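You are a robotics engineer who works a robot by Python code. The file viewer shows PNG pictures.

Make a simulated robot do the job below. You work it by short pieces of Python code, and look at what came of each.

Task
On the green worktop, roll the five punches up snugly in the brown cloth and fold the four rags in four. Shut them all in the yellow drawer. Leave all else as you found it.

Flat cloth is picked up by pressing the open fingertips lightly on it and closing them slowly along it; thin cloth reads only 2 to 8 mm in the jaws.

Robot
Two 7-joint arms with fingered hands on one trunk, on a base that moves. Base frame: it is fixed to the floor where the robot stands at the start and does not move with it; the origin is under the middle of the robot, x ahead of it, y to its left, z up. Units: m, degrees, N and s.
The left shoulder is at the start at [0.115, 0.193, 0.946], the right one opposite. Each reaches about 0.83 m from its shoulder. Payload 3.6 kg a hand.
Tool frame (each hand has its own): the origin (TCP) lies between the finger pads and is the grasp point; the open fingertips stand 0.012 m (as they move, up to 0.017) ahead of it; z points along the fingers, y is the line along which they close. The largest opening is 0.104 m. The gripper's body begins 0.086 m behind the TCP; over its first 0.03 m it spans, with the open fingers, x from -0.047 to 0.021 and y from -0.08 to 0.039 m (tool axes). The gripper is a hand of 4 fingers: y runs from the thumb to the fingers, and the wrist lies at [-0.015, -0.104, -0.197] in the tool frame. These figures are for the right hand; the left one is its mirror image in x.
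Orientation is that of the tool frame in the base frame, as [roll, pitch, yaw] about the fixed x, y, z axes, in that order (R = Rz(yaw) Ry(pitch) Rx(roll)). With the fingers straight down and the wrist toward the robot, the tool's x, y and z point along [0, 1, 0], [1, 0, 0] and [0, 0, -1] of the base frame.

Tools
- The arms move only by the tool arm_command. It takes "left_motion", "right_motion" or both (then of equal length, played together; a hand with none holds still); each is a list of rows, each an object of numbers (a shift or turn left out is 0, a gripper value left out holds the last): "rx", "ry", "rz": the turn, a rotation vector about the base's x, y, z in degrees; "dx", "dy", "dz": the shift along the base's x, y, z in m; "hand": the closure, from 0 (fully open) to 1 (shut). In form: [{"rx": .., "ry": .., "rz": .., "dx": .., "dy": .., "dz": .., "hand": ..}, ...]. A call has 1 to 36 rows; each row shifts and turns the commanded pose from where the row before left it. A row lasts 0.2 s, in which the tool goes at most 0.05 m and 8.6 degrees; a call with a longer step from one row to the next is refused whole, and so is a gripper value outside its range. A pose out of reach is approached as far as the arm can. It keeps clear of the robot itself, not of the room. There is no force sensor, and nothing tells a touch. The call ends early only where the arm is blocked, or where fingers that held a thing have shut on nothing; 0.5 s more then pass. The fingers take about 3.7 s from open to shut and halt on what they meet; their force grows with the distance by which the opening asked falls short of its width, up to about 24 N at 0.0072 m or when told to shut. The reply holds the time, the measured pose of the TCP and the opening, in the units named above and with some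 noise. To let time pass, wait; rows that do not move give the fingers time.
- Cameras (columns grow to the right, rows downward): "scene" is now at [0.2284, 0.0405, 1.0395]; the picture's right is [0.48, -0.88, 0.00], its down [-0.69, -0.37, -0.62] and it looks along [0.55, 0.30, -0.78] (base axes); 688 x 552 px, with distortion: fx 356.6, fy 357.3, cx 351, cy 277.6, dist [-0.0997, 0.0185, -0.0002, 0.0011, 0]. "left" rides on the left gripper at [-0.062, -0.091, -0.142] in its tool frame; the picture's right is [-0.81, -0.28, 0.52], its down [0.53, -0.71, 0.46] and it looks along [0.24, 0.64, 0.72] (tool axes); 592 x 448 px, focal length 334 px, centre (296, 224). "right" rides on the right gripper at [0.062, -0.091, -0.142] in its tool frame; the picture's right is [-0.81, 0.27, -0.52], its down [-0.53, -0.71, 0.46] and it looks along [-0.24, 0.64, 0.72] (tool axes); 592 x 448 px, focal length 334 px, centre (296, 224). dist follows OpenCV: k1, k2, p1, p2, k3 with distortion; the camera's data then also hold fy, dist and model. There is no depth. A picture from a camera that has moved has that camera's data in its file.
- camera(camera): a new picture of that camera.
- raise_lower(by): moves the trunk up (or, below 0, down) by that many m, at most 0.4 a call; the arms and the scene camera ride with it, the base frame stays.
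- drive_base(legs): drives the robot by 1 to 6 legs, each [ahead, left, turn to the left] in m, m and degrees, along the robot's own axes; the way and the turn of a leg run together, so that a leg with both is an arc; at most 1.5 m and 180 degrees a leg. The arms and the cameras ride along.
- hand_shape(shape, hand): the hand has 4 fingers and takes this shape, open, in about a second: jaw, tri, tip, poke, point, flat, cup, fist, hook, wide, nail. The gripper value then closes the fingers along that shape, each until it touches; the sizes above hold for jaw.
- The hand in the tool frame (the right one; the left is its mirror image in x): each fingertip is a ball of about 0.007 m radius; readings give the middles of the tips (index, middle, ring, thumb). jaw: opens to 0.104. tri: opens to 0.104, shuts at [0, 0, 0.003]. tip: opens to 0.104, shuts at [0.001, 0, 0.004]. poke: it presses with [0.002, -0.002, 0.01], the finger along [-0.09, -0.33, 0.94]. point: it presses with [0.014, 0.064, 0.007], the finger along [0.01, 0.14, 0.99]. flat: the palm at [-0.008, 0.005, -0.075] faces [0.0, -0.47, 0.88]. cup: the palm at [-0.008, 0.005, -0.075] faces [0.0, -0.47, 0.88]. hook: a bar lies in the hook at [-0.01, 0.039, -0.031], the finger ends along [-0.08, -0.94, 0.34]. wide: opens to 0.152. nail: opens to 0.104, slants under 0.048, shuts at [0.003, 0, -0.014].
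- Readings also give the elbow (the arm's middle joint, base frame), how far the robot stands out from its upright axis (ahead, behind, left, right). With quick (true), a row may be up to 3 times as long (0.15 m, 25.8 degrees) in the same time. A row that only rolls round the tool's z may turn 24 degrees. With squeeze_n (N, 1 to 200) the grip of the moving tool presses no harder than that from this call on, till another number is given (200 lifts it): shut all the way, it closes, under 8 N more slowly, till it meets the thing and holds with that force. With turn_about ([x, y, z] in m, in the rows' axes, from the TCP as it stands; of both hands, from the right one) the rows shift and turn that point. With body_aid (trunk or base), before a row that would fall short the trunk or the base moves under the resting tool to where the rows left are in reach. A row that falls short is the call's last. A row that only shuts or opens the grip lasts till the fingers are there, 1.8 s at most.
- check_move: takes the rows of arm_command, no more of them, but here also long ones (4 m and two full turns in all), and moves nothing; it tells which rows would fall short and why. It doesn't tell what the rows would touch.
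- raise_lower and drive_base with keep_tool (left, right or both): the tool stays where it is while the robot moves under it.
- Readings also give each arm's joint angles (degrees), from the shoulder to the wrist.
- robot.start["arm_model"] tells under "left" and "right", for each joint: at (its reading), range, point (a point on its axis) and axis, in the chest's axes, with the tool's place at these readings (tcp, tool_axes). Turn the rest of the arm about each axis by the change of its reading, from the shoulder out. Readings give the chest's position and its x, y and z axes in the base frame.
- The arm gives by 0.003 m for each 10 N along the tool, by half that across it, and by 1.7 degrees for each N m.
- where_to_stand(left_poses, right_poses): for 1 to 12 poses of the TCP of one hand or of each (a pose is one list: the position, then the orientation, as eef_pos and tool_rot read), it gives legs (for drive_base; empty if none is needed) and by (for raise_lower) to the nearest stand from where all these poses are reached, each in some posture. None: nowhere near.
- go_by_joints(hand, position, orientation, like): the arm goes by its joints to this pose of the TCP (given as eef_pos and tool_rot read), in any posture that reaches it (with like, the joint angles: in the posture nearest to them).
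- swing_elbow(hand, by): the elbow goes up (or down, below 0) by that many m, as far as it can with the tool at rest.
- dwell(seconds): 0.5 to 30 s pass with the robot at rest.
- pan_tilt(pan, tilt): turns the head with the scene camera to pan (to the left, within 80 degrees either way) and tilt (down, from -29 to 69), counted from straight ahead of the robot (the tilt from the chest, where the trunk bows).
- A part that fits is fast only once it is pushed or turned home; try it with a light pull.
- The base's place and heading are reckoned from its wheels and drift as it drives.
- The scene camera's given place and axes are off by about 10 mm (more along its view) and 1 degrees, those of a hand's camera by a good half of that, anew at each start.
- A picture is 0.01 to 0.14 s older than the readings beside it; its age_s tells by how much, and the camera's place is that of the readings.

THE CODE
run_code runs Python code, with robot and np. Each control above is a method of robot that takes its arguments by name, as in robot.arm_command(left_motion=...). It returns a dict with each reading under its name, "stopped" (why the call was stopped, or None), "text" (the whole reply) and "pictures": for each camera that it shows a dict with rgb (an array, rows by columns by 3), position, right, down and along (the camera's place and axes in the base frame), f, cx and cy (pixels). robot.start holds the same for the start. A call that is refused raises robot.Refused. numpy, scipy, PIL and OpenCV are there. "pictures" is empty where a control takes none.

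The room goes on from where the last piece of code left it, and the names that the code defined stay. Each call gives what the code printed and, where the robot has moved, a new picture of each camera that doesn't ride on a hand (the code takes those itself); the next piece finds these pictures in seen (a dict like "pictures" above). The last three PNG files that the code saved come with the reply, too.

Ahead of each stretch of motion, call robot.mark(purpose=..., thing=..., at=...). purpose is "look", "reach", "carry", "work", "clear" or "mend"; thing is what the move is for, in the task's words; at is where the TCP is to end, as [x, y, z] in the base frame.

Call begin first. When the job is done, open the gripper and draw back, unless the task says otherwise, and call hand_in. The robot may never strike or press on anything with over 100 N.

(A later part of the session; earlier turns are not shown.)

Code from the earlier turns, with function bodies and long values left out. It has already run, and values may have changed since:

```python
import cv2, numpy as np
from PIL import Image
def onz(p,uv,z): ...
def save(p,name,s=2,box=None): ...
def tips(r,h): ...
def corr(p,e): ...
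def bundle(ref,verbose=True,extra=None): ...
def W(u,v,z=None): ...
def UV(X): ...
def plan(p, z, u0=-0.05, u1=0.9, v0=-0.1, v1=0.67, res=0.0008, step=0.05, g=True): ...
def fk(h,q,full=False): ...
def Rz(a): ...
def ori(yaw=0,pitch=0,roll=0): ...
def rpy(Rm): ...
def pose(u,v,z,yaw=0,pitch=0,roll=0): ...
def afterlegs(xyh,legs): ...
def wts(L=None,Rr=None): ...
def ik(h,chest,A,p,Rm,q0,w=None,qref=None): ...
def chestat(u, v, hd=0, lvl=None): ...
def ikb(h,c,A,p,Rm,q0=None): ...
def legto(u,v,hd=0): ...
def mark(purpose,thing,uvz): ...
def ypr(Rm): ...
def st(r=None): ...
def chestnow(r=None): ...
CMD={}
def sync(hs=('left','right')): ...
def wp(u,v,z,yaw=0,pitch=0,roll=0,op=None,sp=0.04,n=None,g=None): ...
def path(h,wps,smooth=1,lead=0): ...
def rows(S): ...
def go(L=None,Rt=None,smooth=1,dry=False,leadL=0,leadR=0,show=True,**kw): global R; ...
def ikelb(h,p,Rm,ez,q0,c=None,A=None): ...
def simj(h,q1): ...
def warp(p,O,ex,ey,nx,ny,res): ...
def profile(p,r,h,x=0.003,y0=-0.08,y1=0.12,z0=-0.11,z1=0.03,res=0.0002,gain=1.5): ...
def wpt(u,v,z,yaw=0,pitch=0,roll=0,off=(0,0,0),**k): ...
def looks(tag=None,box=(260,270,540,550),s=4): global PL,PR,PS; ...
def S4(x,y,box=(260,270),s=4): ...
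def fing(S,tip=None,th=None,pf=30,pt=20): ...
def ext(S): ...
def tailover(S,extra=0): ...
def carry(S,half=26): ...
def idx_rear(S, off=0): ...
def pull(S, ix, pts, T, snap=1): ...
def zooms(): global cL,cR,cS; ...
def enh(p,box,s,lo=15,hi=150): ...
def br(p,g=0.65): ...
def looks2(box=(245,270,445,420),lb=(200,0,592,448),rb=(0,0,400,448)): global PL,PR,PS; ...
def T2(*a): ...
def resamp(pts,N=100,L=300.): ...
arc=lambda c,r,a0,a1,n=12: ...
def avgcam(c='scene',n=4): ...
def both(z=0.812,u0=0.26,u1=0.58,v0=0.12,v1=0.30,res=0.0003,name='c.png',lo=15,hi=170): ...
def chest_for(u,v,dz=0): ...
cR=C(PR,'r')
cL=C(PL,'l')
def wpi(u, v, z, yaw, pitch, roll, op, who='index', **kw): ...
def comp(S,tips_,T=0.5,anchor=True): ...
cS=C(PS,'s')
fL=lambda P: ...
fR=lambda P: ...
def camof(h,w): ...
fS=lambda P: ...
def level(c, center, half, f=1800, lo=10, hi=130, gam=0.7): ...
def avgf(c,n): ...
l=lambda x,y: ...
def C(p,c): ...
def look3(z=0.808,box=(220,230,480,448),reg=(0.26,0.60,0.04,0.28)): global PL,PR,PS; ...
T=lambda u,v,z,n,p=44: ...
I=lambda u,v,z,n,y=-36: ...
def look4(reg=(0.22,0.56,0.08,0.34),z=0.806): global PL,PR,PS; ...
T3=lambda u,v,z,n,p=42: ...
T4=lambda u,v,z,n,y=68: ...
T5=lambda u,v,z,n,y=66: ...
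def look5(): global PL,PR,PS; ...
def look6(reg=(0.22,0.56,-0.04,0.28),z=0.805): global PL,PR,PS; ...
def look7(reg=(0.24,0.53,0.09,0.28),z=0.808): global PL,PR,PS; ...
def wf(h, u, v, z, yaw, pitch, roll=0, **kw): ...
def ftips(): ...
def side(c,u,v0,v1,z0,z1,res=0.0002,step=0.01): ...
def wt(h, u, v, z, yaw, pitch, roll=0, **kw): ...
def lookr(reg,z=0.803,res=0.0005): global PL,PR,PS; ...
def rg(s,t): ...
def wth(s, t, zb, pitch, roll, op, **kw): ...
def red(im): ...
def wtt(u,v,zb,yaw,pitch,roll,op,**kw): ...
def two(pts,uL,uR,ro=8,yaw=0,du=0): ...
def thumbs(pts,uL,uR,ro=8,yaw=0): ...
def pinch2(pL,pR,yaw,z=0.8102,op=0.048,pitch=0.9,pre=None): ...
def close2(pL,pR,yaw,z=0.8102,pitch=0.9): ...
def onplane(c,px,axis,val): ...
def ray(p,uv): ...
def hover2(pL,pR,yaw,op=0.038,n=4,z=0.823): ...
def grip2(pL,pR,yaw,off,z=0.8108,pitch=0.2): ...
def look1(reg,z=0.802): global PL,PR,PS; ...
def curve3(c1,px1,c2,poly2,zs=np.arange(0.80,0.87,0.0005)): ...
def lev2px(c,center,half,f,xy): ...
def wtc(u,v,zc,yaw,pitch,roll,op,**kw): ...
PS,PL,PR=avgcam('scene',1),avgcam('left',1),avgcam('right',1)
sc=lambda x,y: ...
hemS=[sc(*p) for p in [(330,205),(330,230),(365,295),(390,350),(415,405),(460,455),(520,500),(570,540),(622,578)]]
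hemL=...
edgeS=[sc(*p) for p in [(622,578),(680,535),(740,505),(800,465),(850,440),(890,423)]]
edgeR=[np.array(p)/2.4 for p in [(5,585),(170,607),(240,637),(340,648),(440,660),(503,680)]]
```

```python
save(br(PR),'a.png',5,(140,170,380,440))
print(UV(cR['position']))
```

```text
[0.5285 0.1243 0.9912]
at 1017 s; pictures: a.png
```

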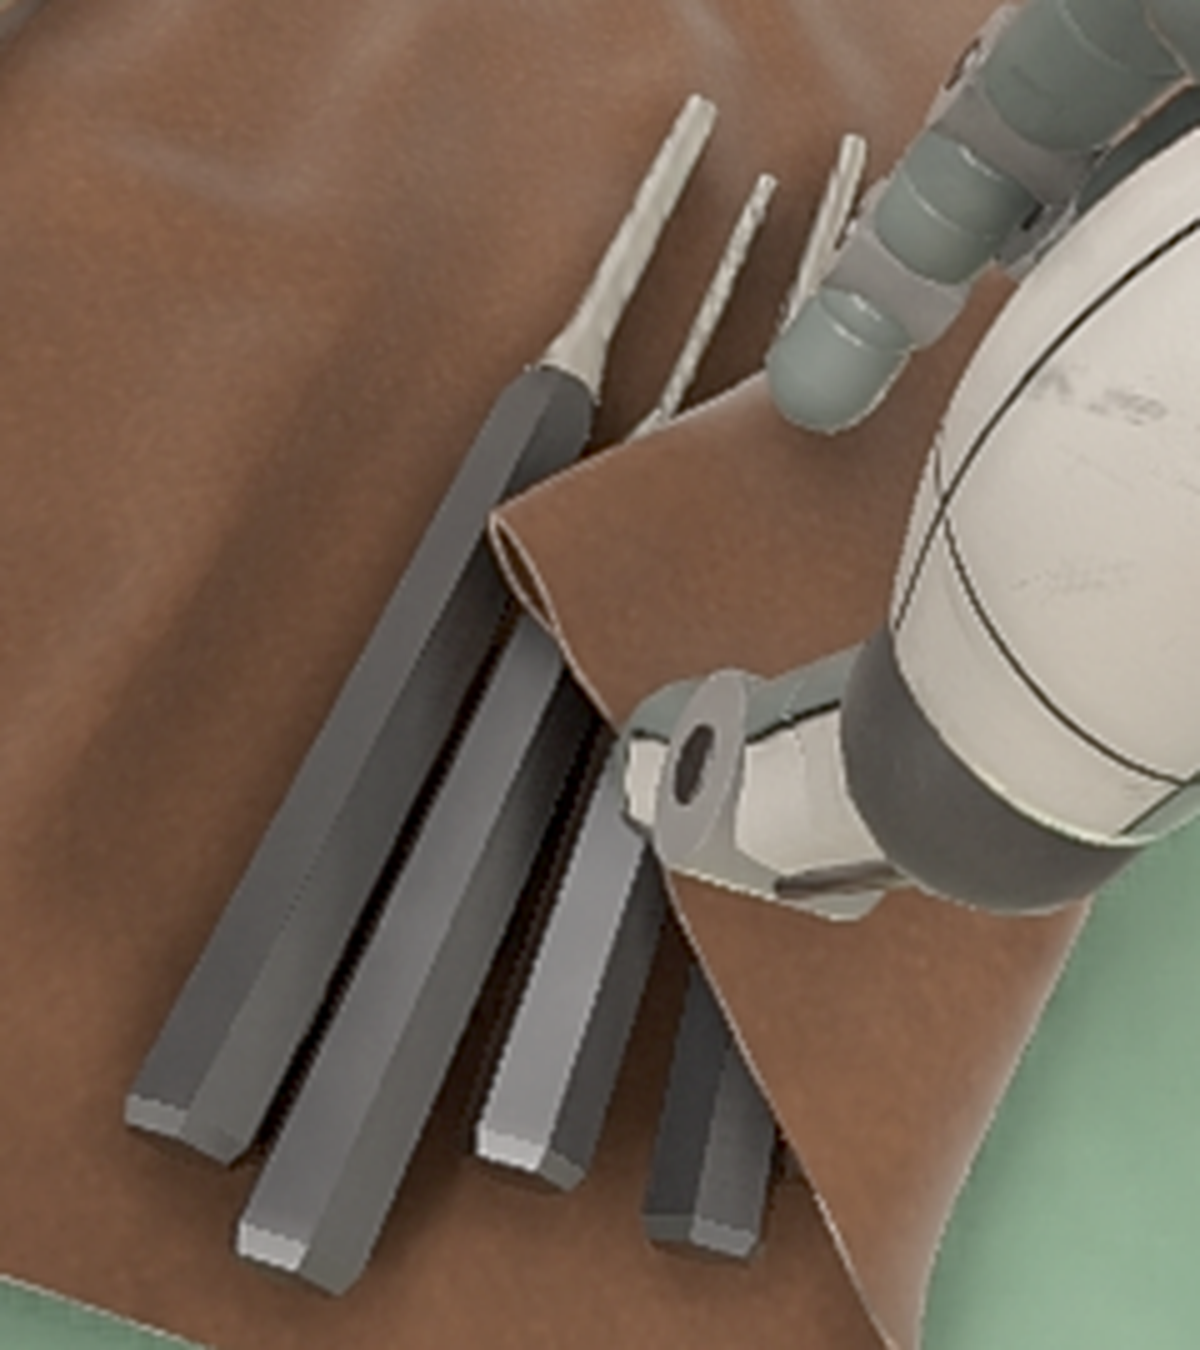

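```python
go(Rt=[wp(0.4445,0.1835,0.8255,77,0,-8,n=3),wp(0.4445,0.1835,0.8255,77,0,-8,n=1)],smooth=0,squeeze_n=7);ftips()
try: go(Rt=[wp(0.4445,0.1835,0.8245,77,0,-8,g=1,n=8),wp(0.4445,0.1835,0.826,77,0,-8,g=1,n=2)],smooth=0,squeeze_n=7)
except RuntimeError as e: print(e)
ftips()
lookr((0.3,0.58,0.08,0.34),z=0.817)
```

```text
left uvz [0.3616 0.2905 0.8237] ypr [-10.  -10.   19.8] open 0.0 tip q [ 73.  27. -68.  72.  58. -50.  39.] elb [0.1  0.   1.07]
right uvz [0.4445 0.184  0.8266] ypr [77.1  0.2 -7.9] open 0.038 tip q [ 77.  34. -80.  83.  92. -50. -38.] elb [0.75 0.   1.09]
t 1018.4 base [ 0.4173 -0.2785] 0.3 chest [ 0.4148 -0.2511  1.249 ]
 err right [0.  0.5 1.1] tips z [0.8156 0.8648 0.8708 0.8162]
left [[0.3653, 0.2897, 0.8222], [0.3353, 0.3024, 0.8756], [0.3163, 0.3035, 0.8771], [0.3516, 0.2898, 0.8191]]
right [[0.4192, 0.1895, 0.8226], [0.4511, 0.1986, 0.8718], [0.4587, 0.2147, 0.8778], [0.4706, 0.1777, 0.8232]]
left uvz [0.3616 0.2905 0.8234] ypr [-10.  -10.   19.8] open 0.0 tip q [ 73.  27. -68.  72.  58. -50.  39.] elb [0.1  0.   1.07]
right uvz [0.4449 0.1835 0.8261] ypr [77.1  0.1 -7.9] open 0.0093 tip q [ 77.  34. -80.  83.  92. -50. -38.] elb [0.75 0.   1.09]
t 1021.1 base [ 0.4173 -0.2785] 0.3 chest [ 0.4149 -0.2509  1.2488]
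 err right [ 0.4 -0.   0.1] tips z [0.8163 0.8772 0.8807 0.8181]
left [[0.3653, 0.2897, 0.8219], [0.3353, 0.3024, 0.8753], [0.3163, 0.3035, 0.8768], [0.3516, 0.2898, 0.8188]]
right [[0.437, 0.1832, 0.8233], [0.4512, 0.1982, 0.8842], [0.4563, 0.2147, 0.8877], [0.45, 0.1809, 0.8251]]
at 1021 s; pictures: scene, a.png, b.png, c.png
```

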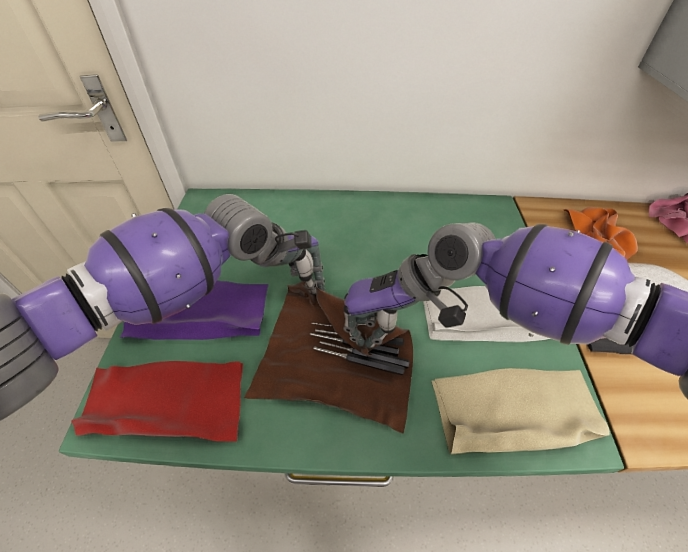

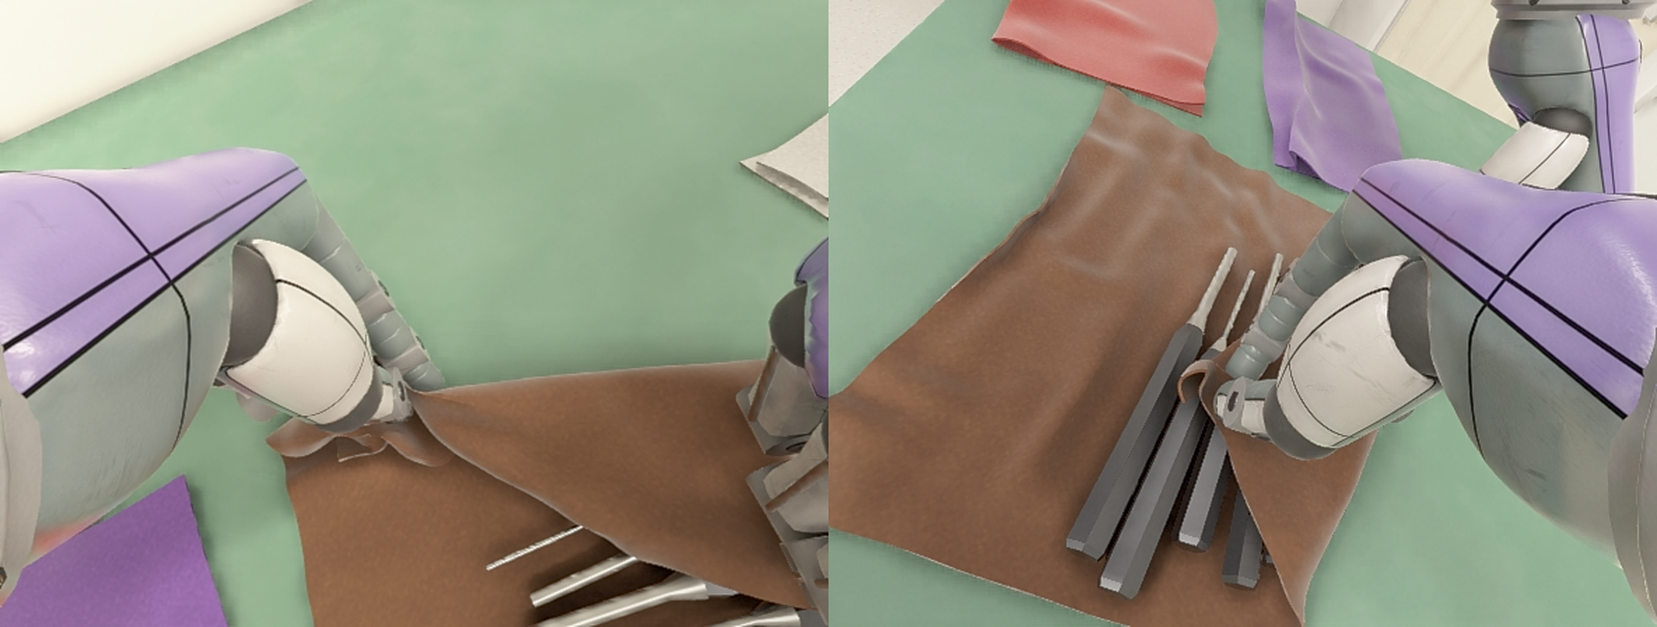

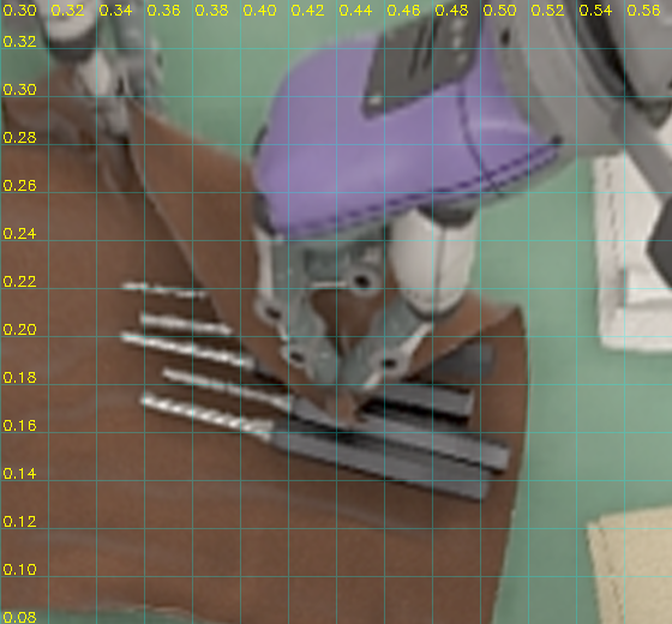

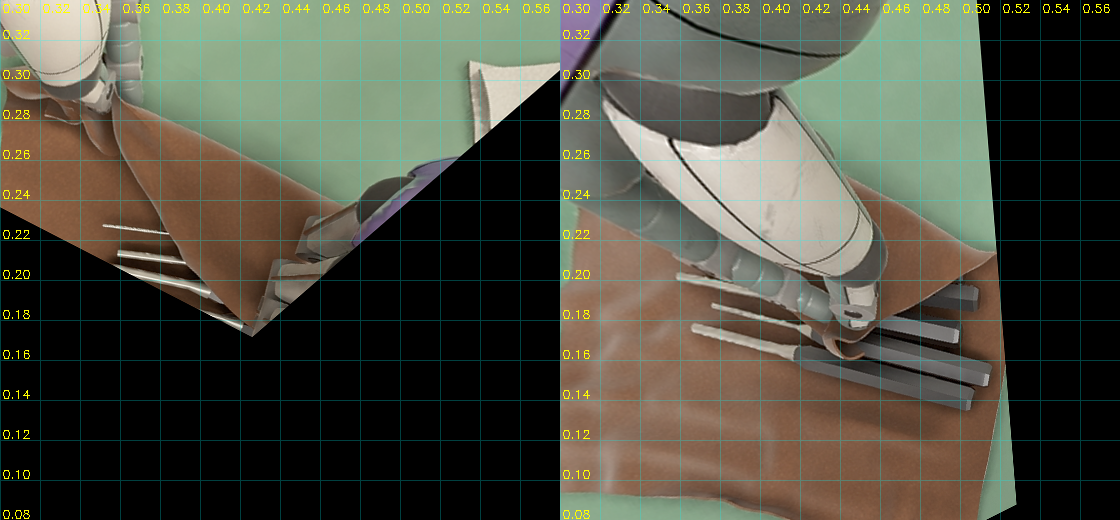

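```python
mark('work','brown cloth: open the flap',(0.512,0.28,0.84))
go(Rt=[wp(0.452,0.195,0.862,77,0,-10,n=3),wp(0.482,0.24,0.878,79,0,-18,n=4),wp(0.512,0.278,0.845,82,0,-28,n=4)],squeeze_n=10)
lookr((0.22,0.6,0.02,0.38),z=0.805)
save(br(PS),'c.png',5,(230,230,470,440))
```

```text
rows 11 right hand would fall short: row 10, 11 (row 10: the arm is stretched; short by 0.012 m and 2.0 degrees; the last pose is in reach with the trunk moved by -0.2 m; with body_aid the robot looks for a place from which the rows are in reach)
right fingertips at the last pose, as now bent (base frame): [[0.79, 0.404, 0.843], [0.794, 0.443, 0.893], [0.793, 0.461, 0.891], [0.804, 0.408, 0.844]]
Traceback (most recent call last):
  File "code352", line 2, in <module>
    go(Rt=[wp(0.452,0.195,0.862,77,0,-10,n=3),wp(0.482,0.24,0.878,79,0,-18,n=4),wp(0.512,0.278,0.845,82,0,-28,n=4)],squeeze_n=10)
    ~~^^^^^^^^^^^^^^^^^^^^^^^^^^^^^^^^^^^^^^^^^^^^^^^^^^^^^^^^^^^^^^^^^^^^^^^^^^^^^^^^^^^^^^^^^^^^^^^^^^^^^^^^^^^^^^^^^^^^^^^^^^^
  File "code14", line 45, in go
    if not ok: raise RuntimeError('check failed')
               ^^^^^^^^^^^^^^^^^^^^^^^^^^^^^^^^^^
RuntimeError: check failed
at 1021 s; pictures: scene
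```

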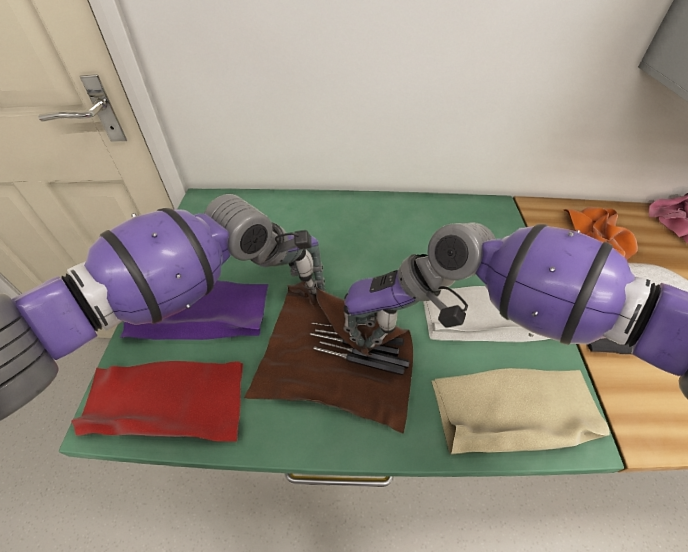

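```python
go(Rt=[wp(0.452,0.195,0.862,76,0,-9,n=3),wp(0.482,0.24,0.878,72,0,-12,n=4),wp(0.512,0.276,0.848,68,0,-14,n=4)],squeeze_n=10)
lookr((0.22,0.6,0.02,0.38),z=0.805)
save(br(PS),'c.png',5,(230,230,470,440))
```

```text
left uvz [0.3656 0.2905 0.8247] ypr [-10.   -9.9  20.1] open 0.0 tip q [ 73.  26. -68.  72.  58. -50.  39.] elb [0.11 0.   1.07]
right uvz [0.5082 0.2752 0.8481] ypr [ 68.2   0.3 -14.2] open 0.0058 tip q [ 81.  26. -72.  52. 106. -63. -53.] elb [0.72 0.03 1.11]
t 1023.8 base [ 0.4173 -0.2785] 0.3 chest [ 0.4149 -0.2512  1.2497]
 err right [-3.8 -0.8  0.1] tips z [0.8375 0.8957 0.8987 0.8403]
at 1024 s; pictures: scene, a.png, b.png, c.png
```

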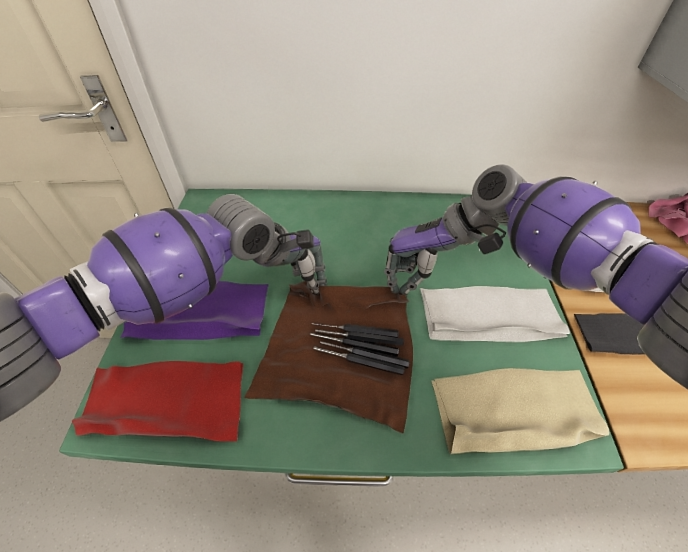

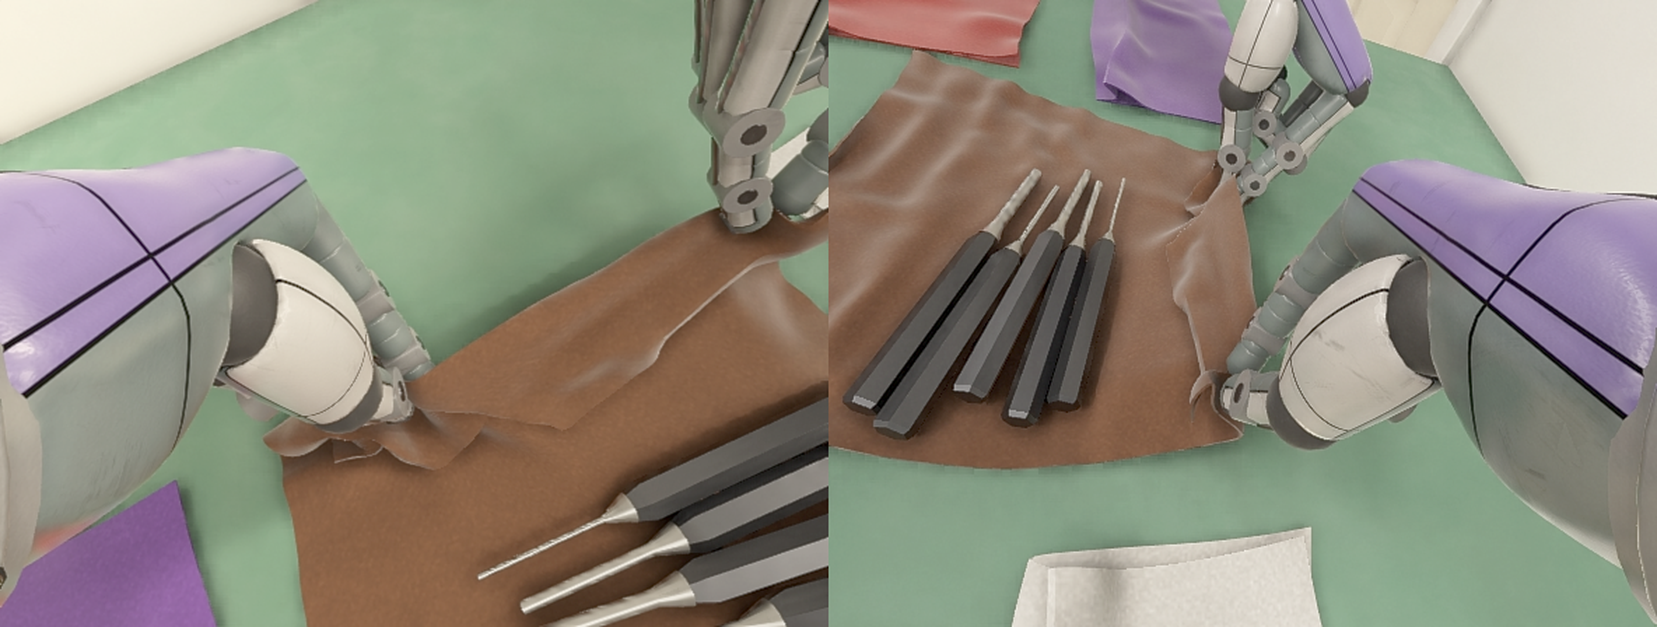

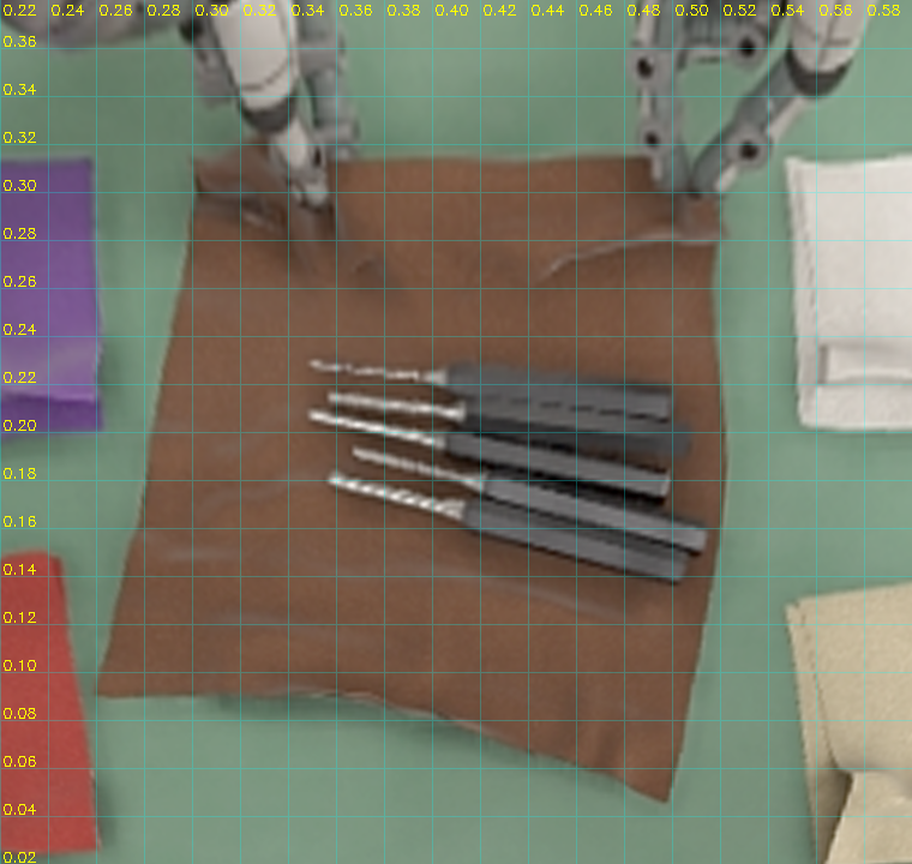

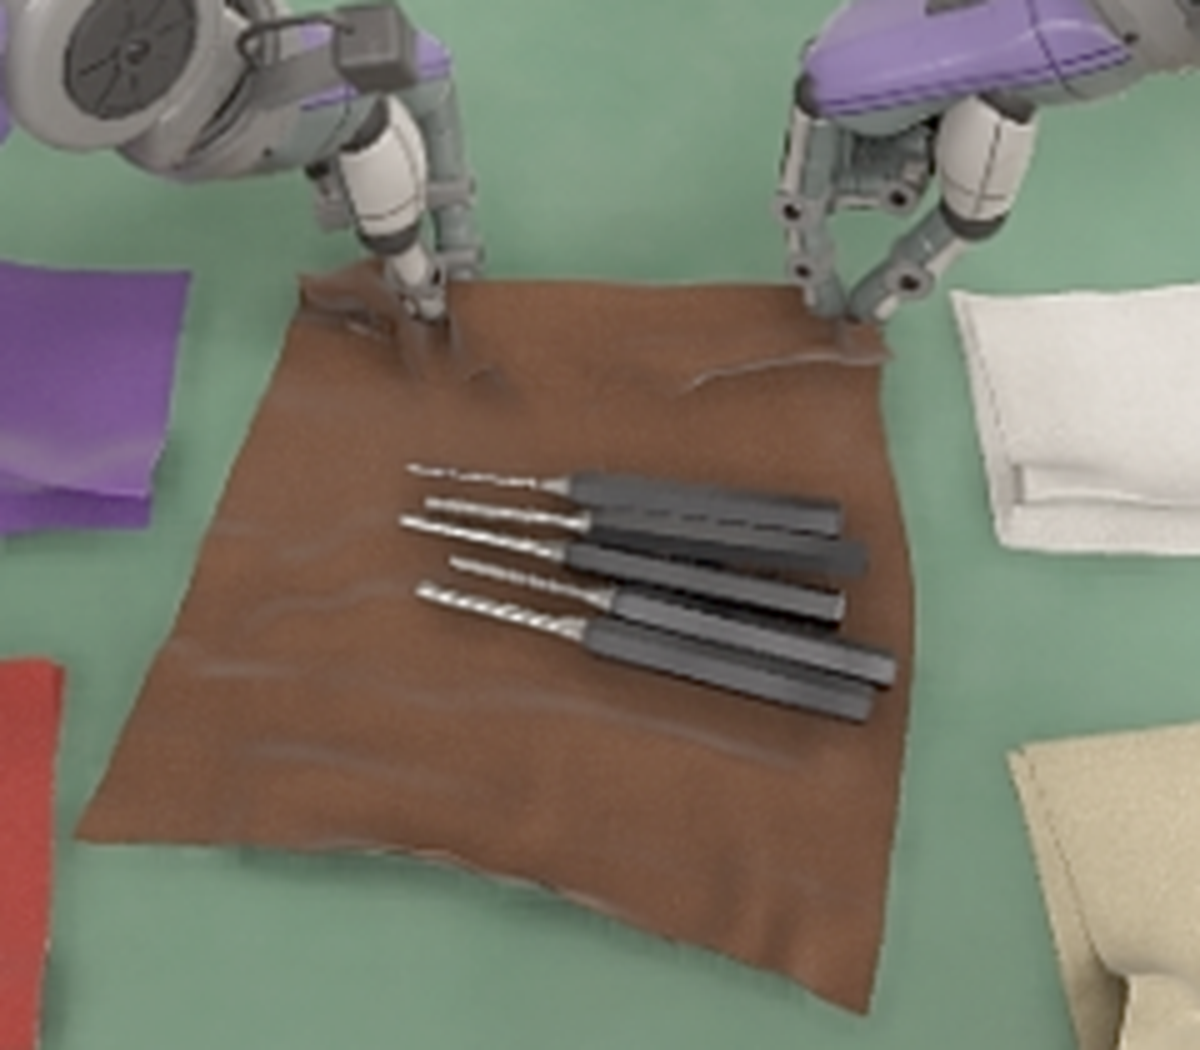

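```python
save(br(PR),'a.png',5,(200,60,400,340))
save(br(PL),'b.png',3.5,(160,120,592,400))
```

```text
at 1024 s; pictures: a.png, b.png
```

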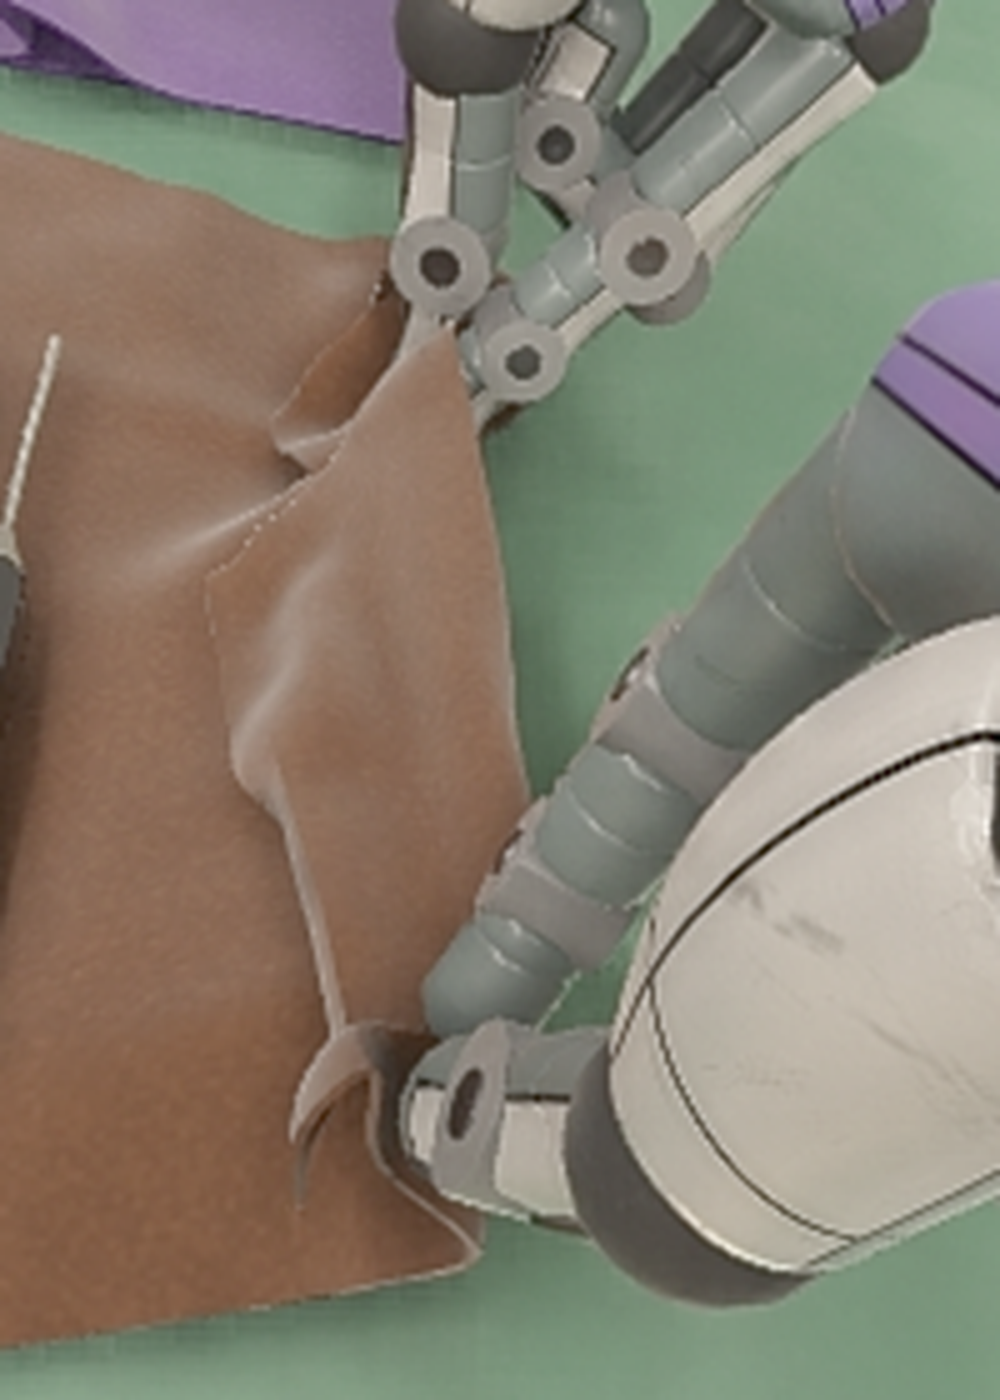

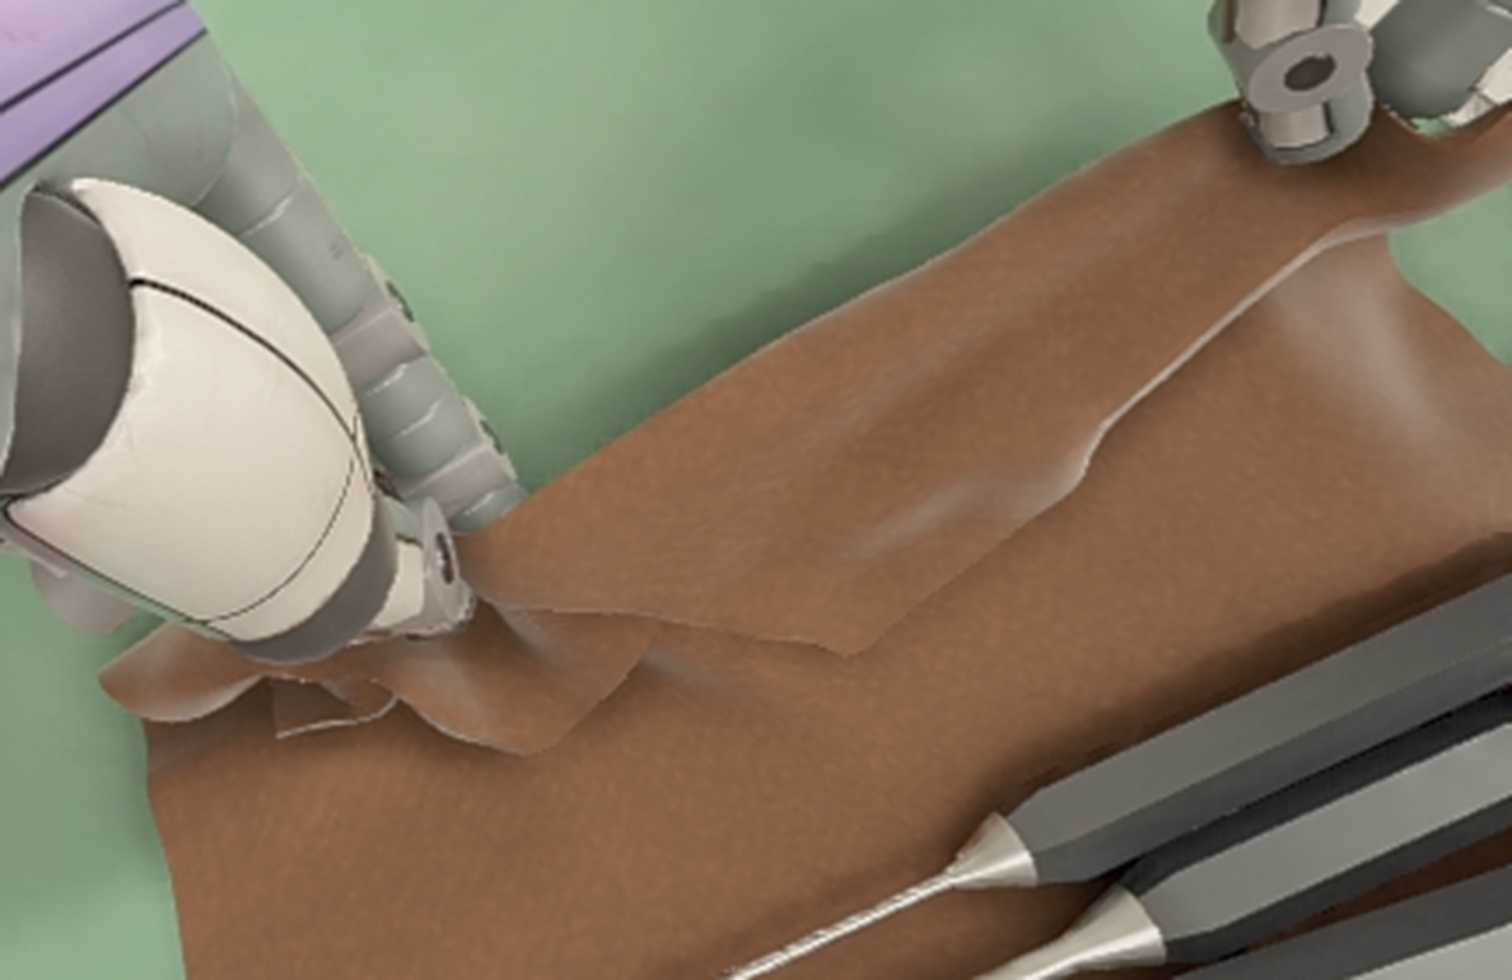

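```python
mark('work','brown cloth: lay the far part flat',(0.505,0.296,0.817))
go(L=[wp(0.363,0.298,0.8175,-10,-8,12,n=5)],Rt=[wp(0.503,0.286,0.835,64,0,-12,n=2),wp(0.505,0.297,0.817,58,0,-10,n=3)])
mark('clear','brown cloth',(0.50,0.30,0.85))
go(L=[wpi(0.3615,0.291,0.8155,-10,-6,12,0.022,who='thumb',n=4),wp(0.358,0.30,0.85,-10,0,8,op=0.04,n=4)],Rt=[wp(0.505,0.297,0.819,58,0,-10,op=0.022,n=4),wp(0.503,0.295,0.852,36,0,-8,op=0.04,n=4)])
lookr((0.22,0.6,0.02,0.38),z=0.805)
```

```text
left uvz [0.3662 0.2987 0.8171] ypr [-10.1  -8.1  12.2] open 0.0 tip q [ 75.  24. -71.  71.  49. -52.  42.] elb [0.12 0.01 1.08]
right uvz [0.5035 0.2962 0.818 ] ypr [ 58.5   0.2 -10.3] open 0.0067 tip q [ 79.  25. -73.  52. 101. -52. -46.] elb [0.71 0.02 1.1 ]
t 1025.2 base [ 0.4173 -0.2785] 0.3 chest [ 0.415  -0.2514  1.2497]
 err left [ 3.2  0.7 -0.4] tips z [0.8081 0.8654 0.8693 0.8068]
 err right [-1.5 -0.8  1. ] tips z [0.8077 0.867  0.8712 0.8101]
left uvz [0.3591 0.3007 0.8497] ypr [-10.   -0.2   8. ] open 0.0403 tip q [ 74.  28. -71.  83.  37. -54.  50.] elb [0.1  0.   1.08]
right uvz [0.503  0.2952 0.8524] ypr [36.   0.  -8.2] open 0.0377 tip q [ 84.  36. -84.  77.  75. -38.   7.] elb [0.77 0.01 1.12]
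t 1027.4 base [ 0.4173 -0.2785] 0.3 chest [ 0.4148 -0.2509  1.2491]
 err left [ 1.1  0.7 -0.3] tips z [0.8389 0.8873 0.8941 0.8397]
 err right [-0.   0.2  0.4] tips z [0.842  0.8912 0.8968 0.8428]
at 1027 s; pictures: scene, a.png, b.png, c.png
```

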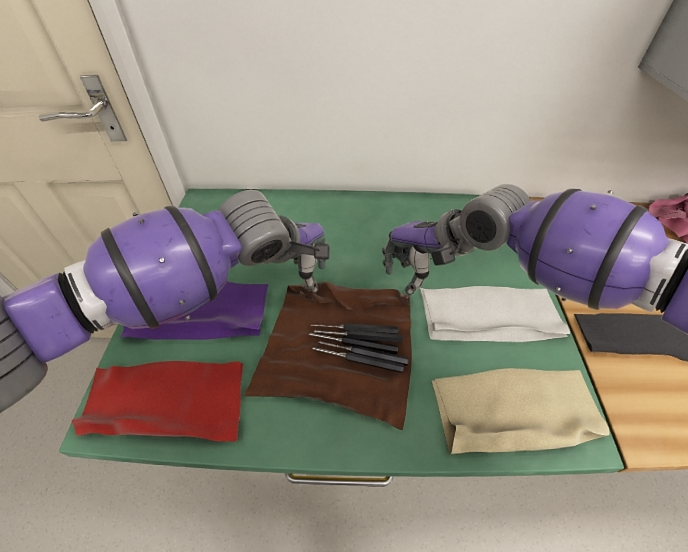

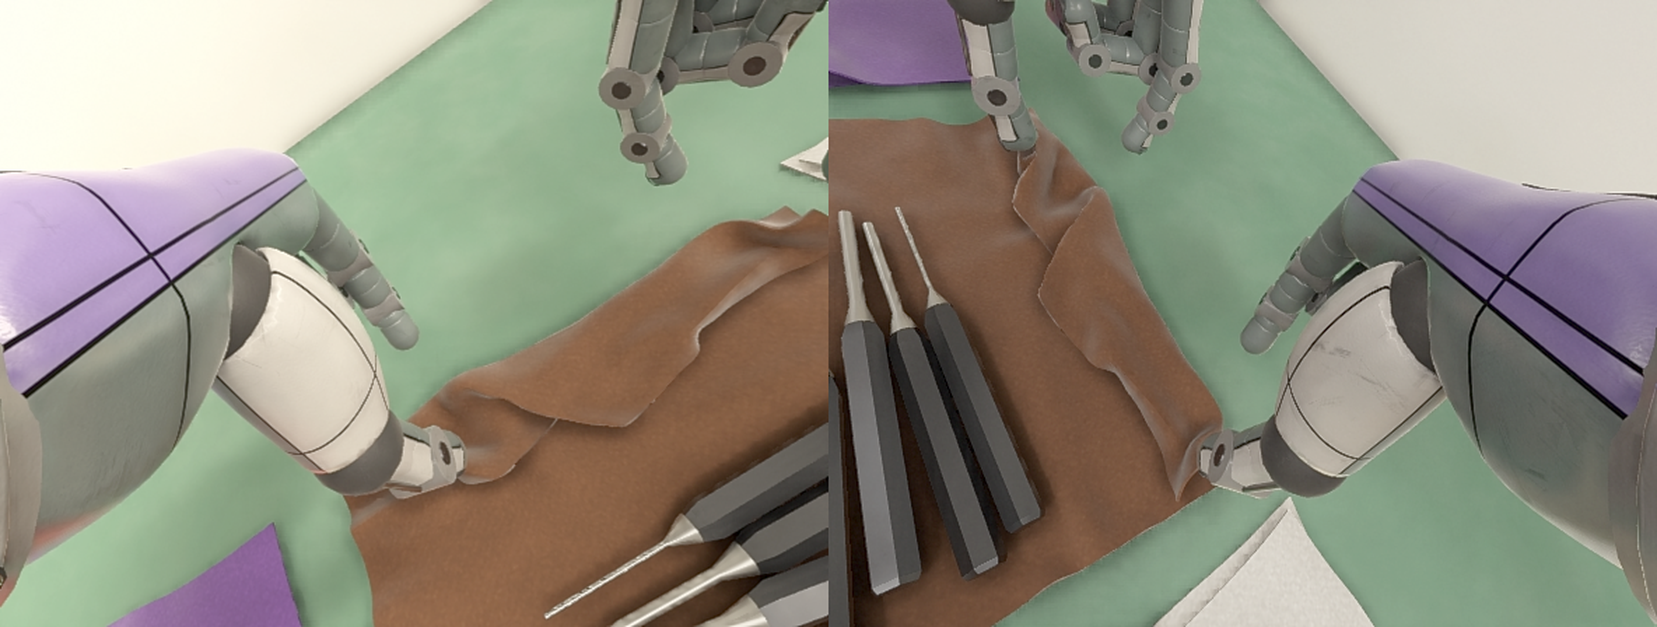

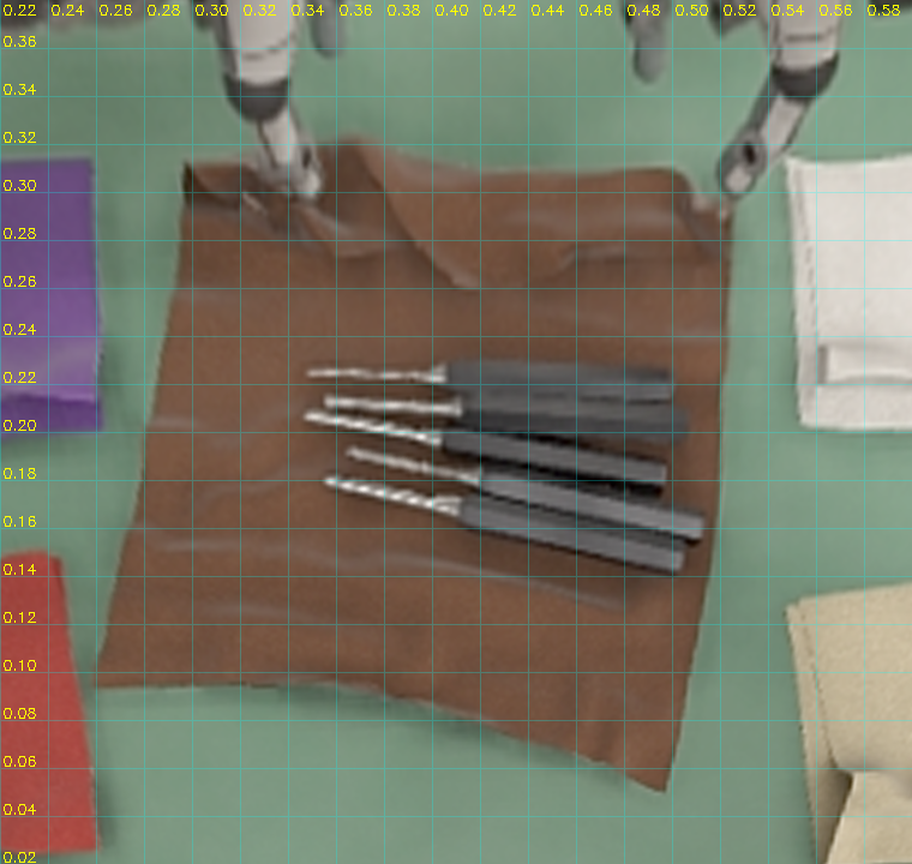

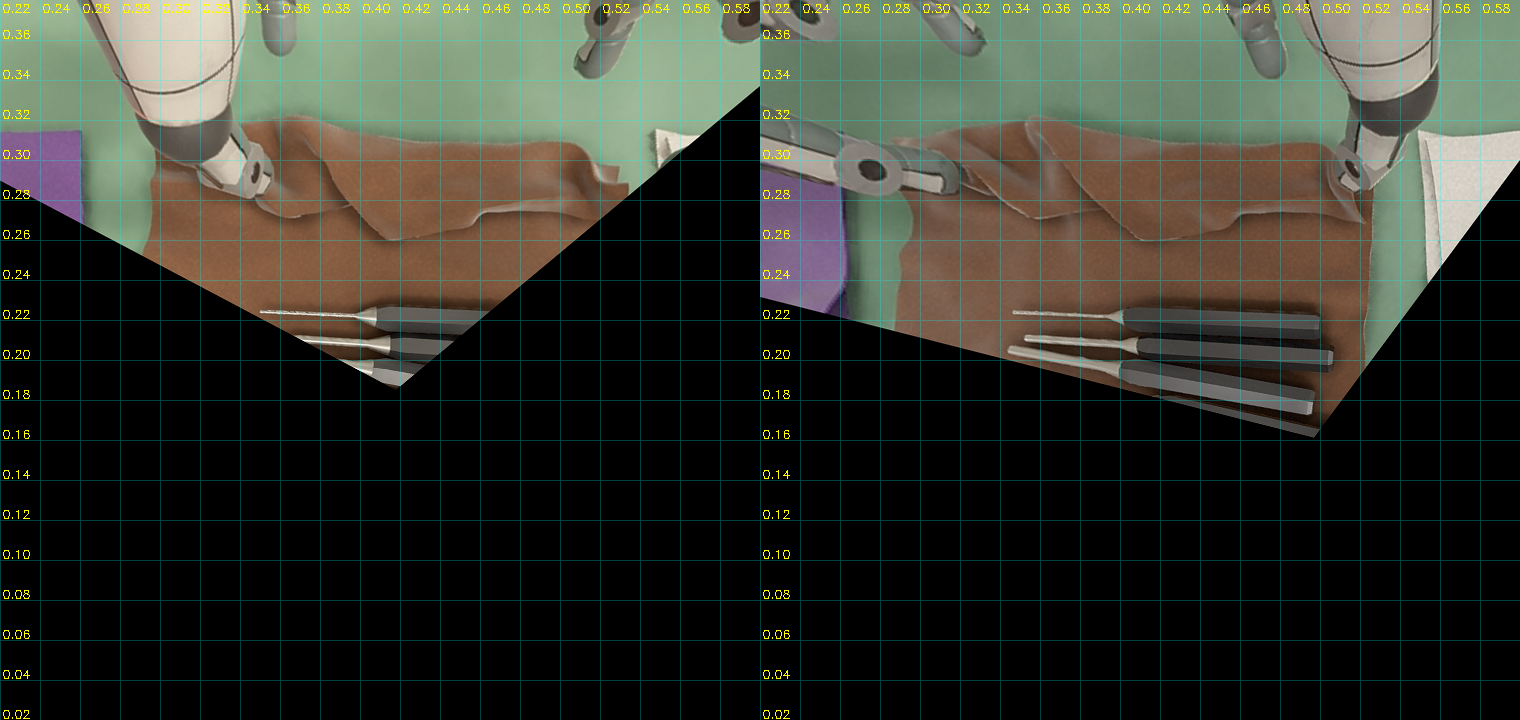

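```python
Image.fromarray(level(cR,W(0.47,0.285,0.805),(650,400),f=1900,lo=20,hi=190)).save('a.png')
Image.fromarray(level(cL,W(0.40,0.285,0.805),(750,400),f=1400,lo=20,hi=190)).save('b.png')
Image.fromarray(level(C(avgcam('scene',8),'s'),W(0.41,0.29,0.805),(750,250),f=3600,lo=20,hi=190)).save('c.png')
```

```text
at 1027 s; pictures: a.png, b.png, c.png
```

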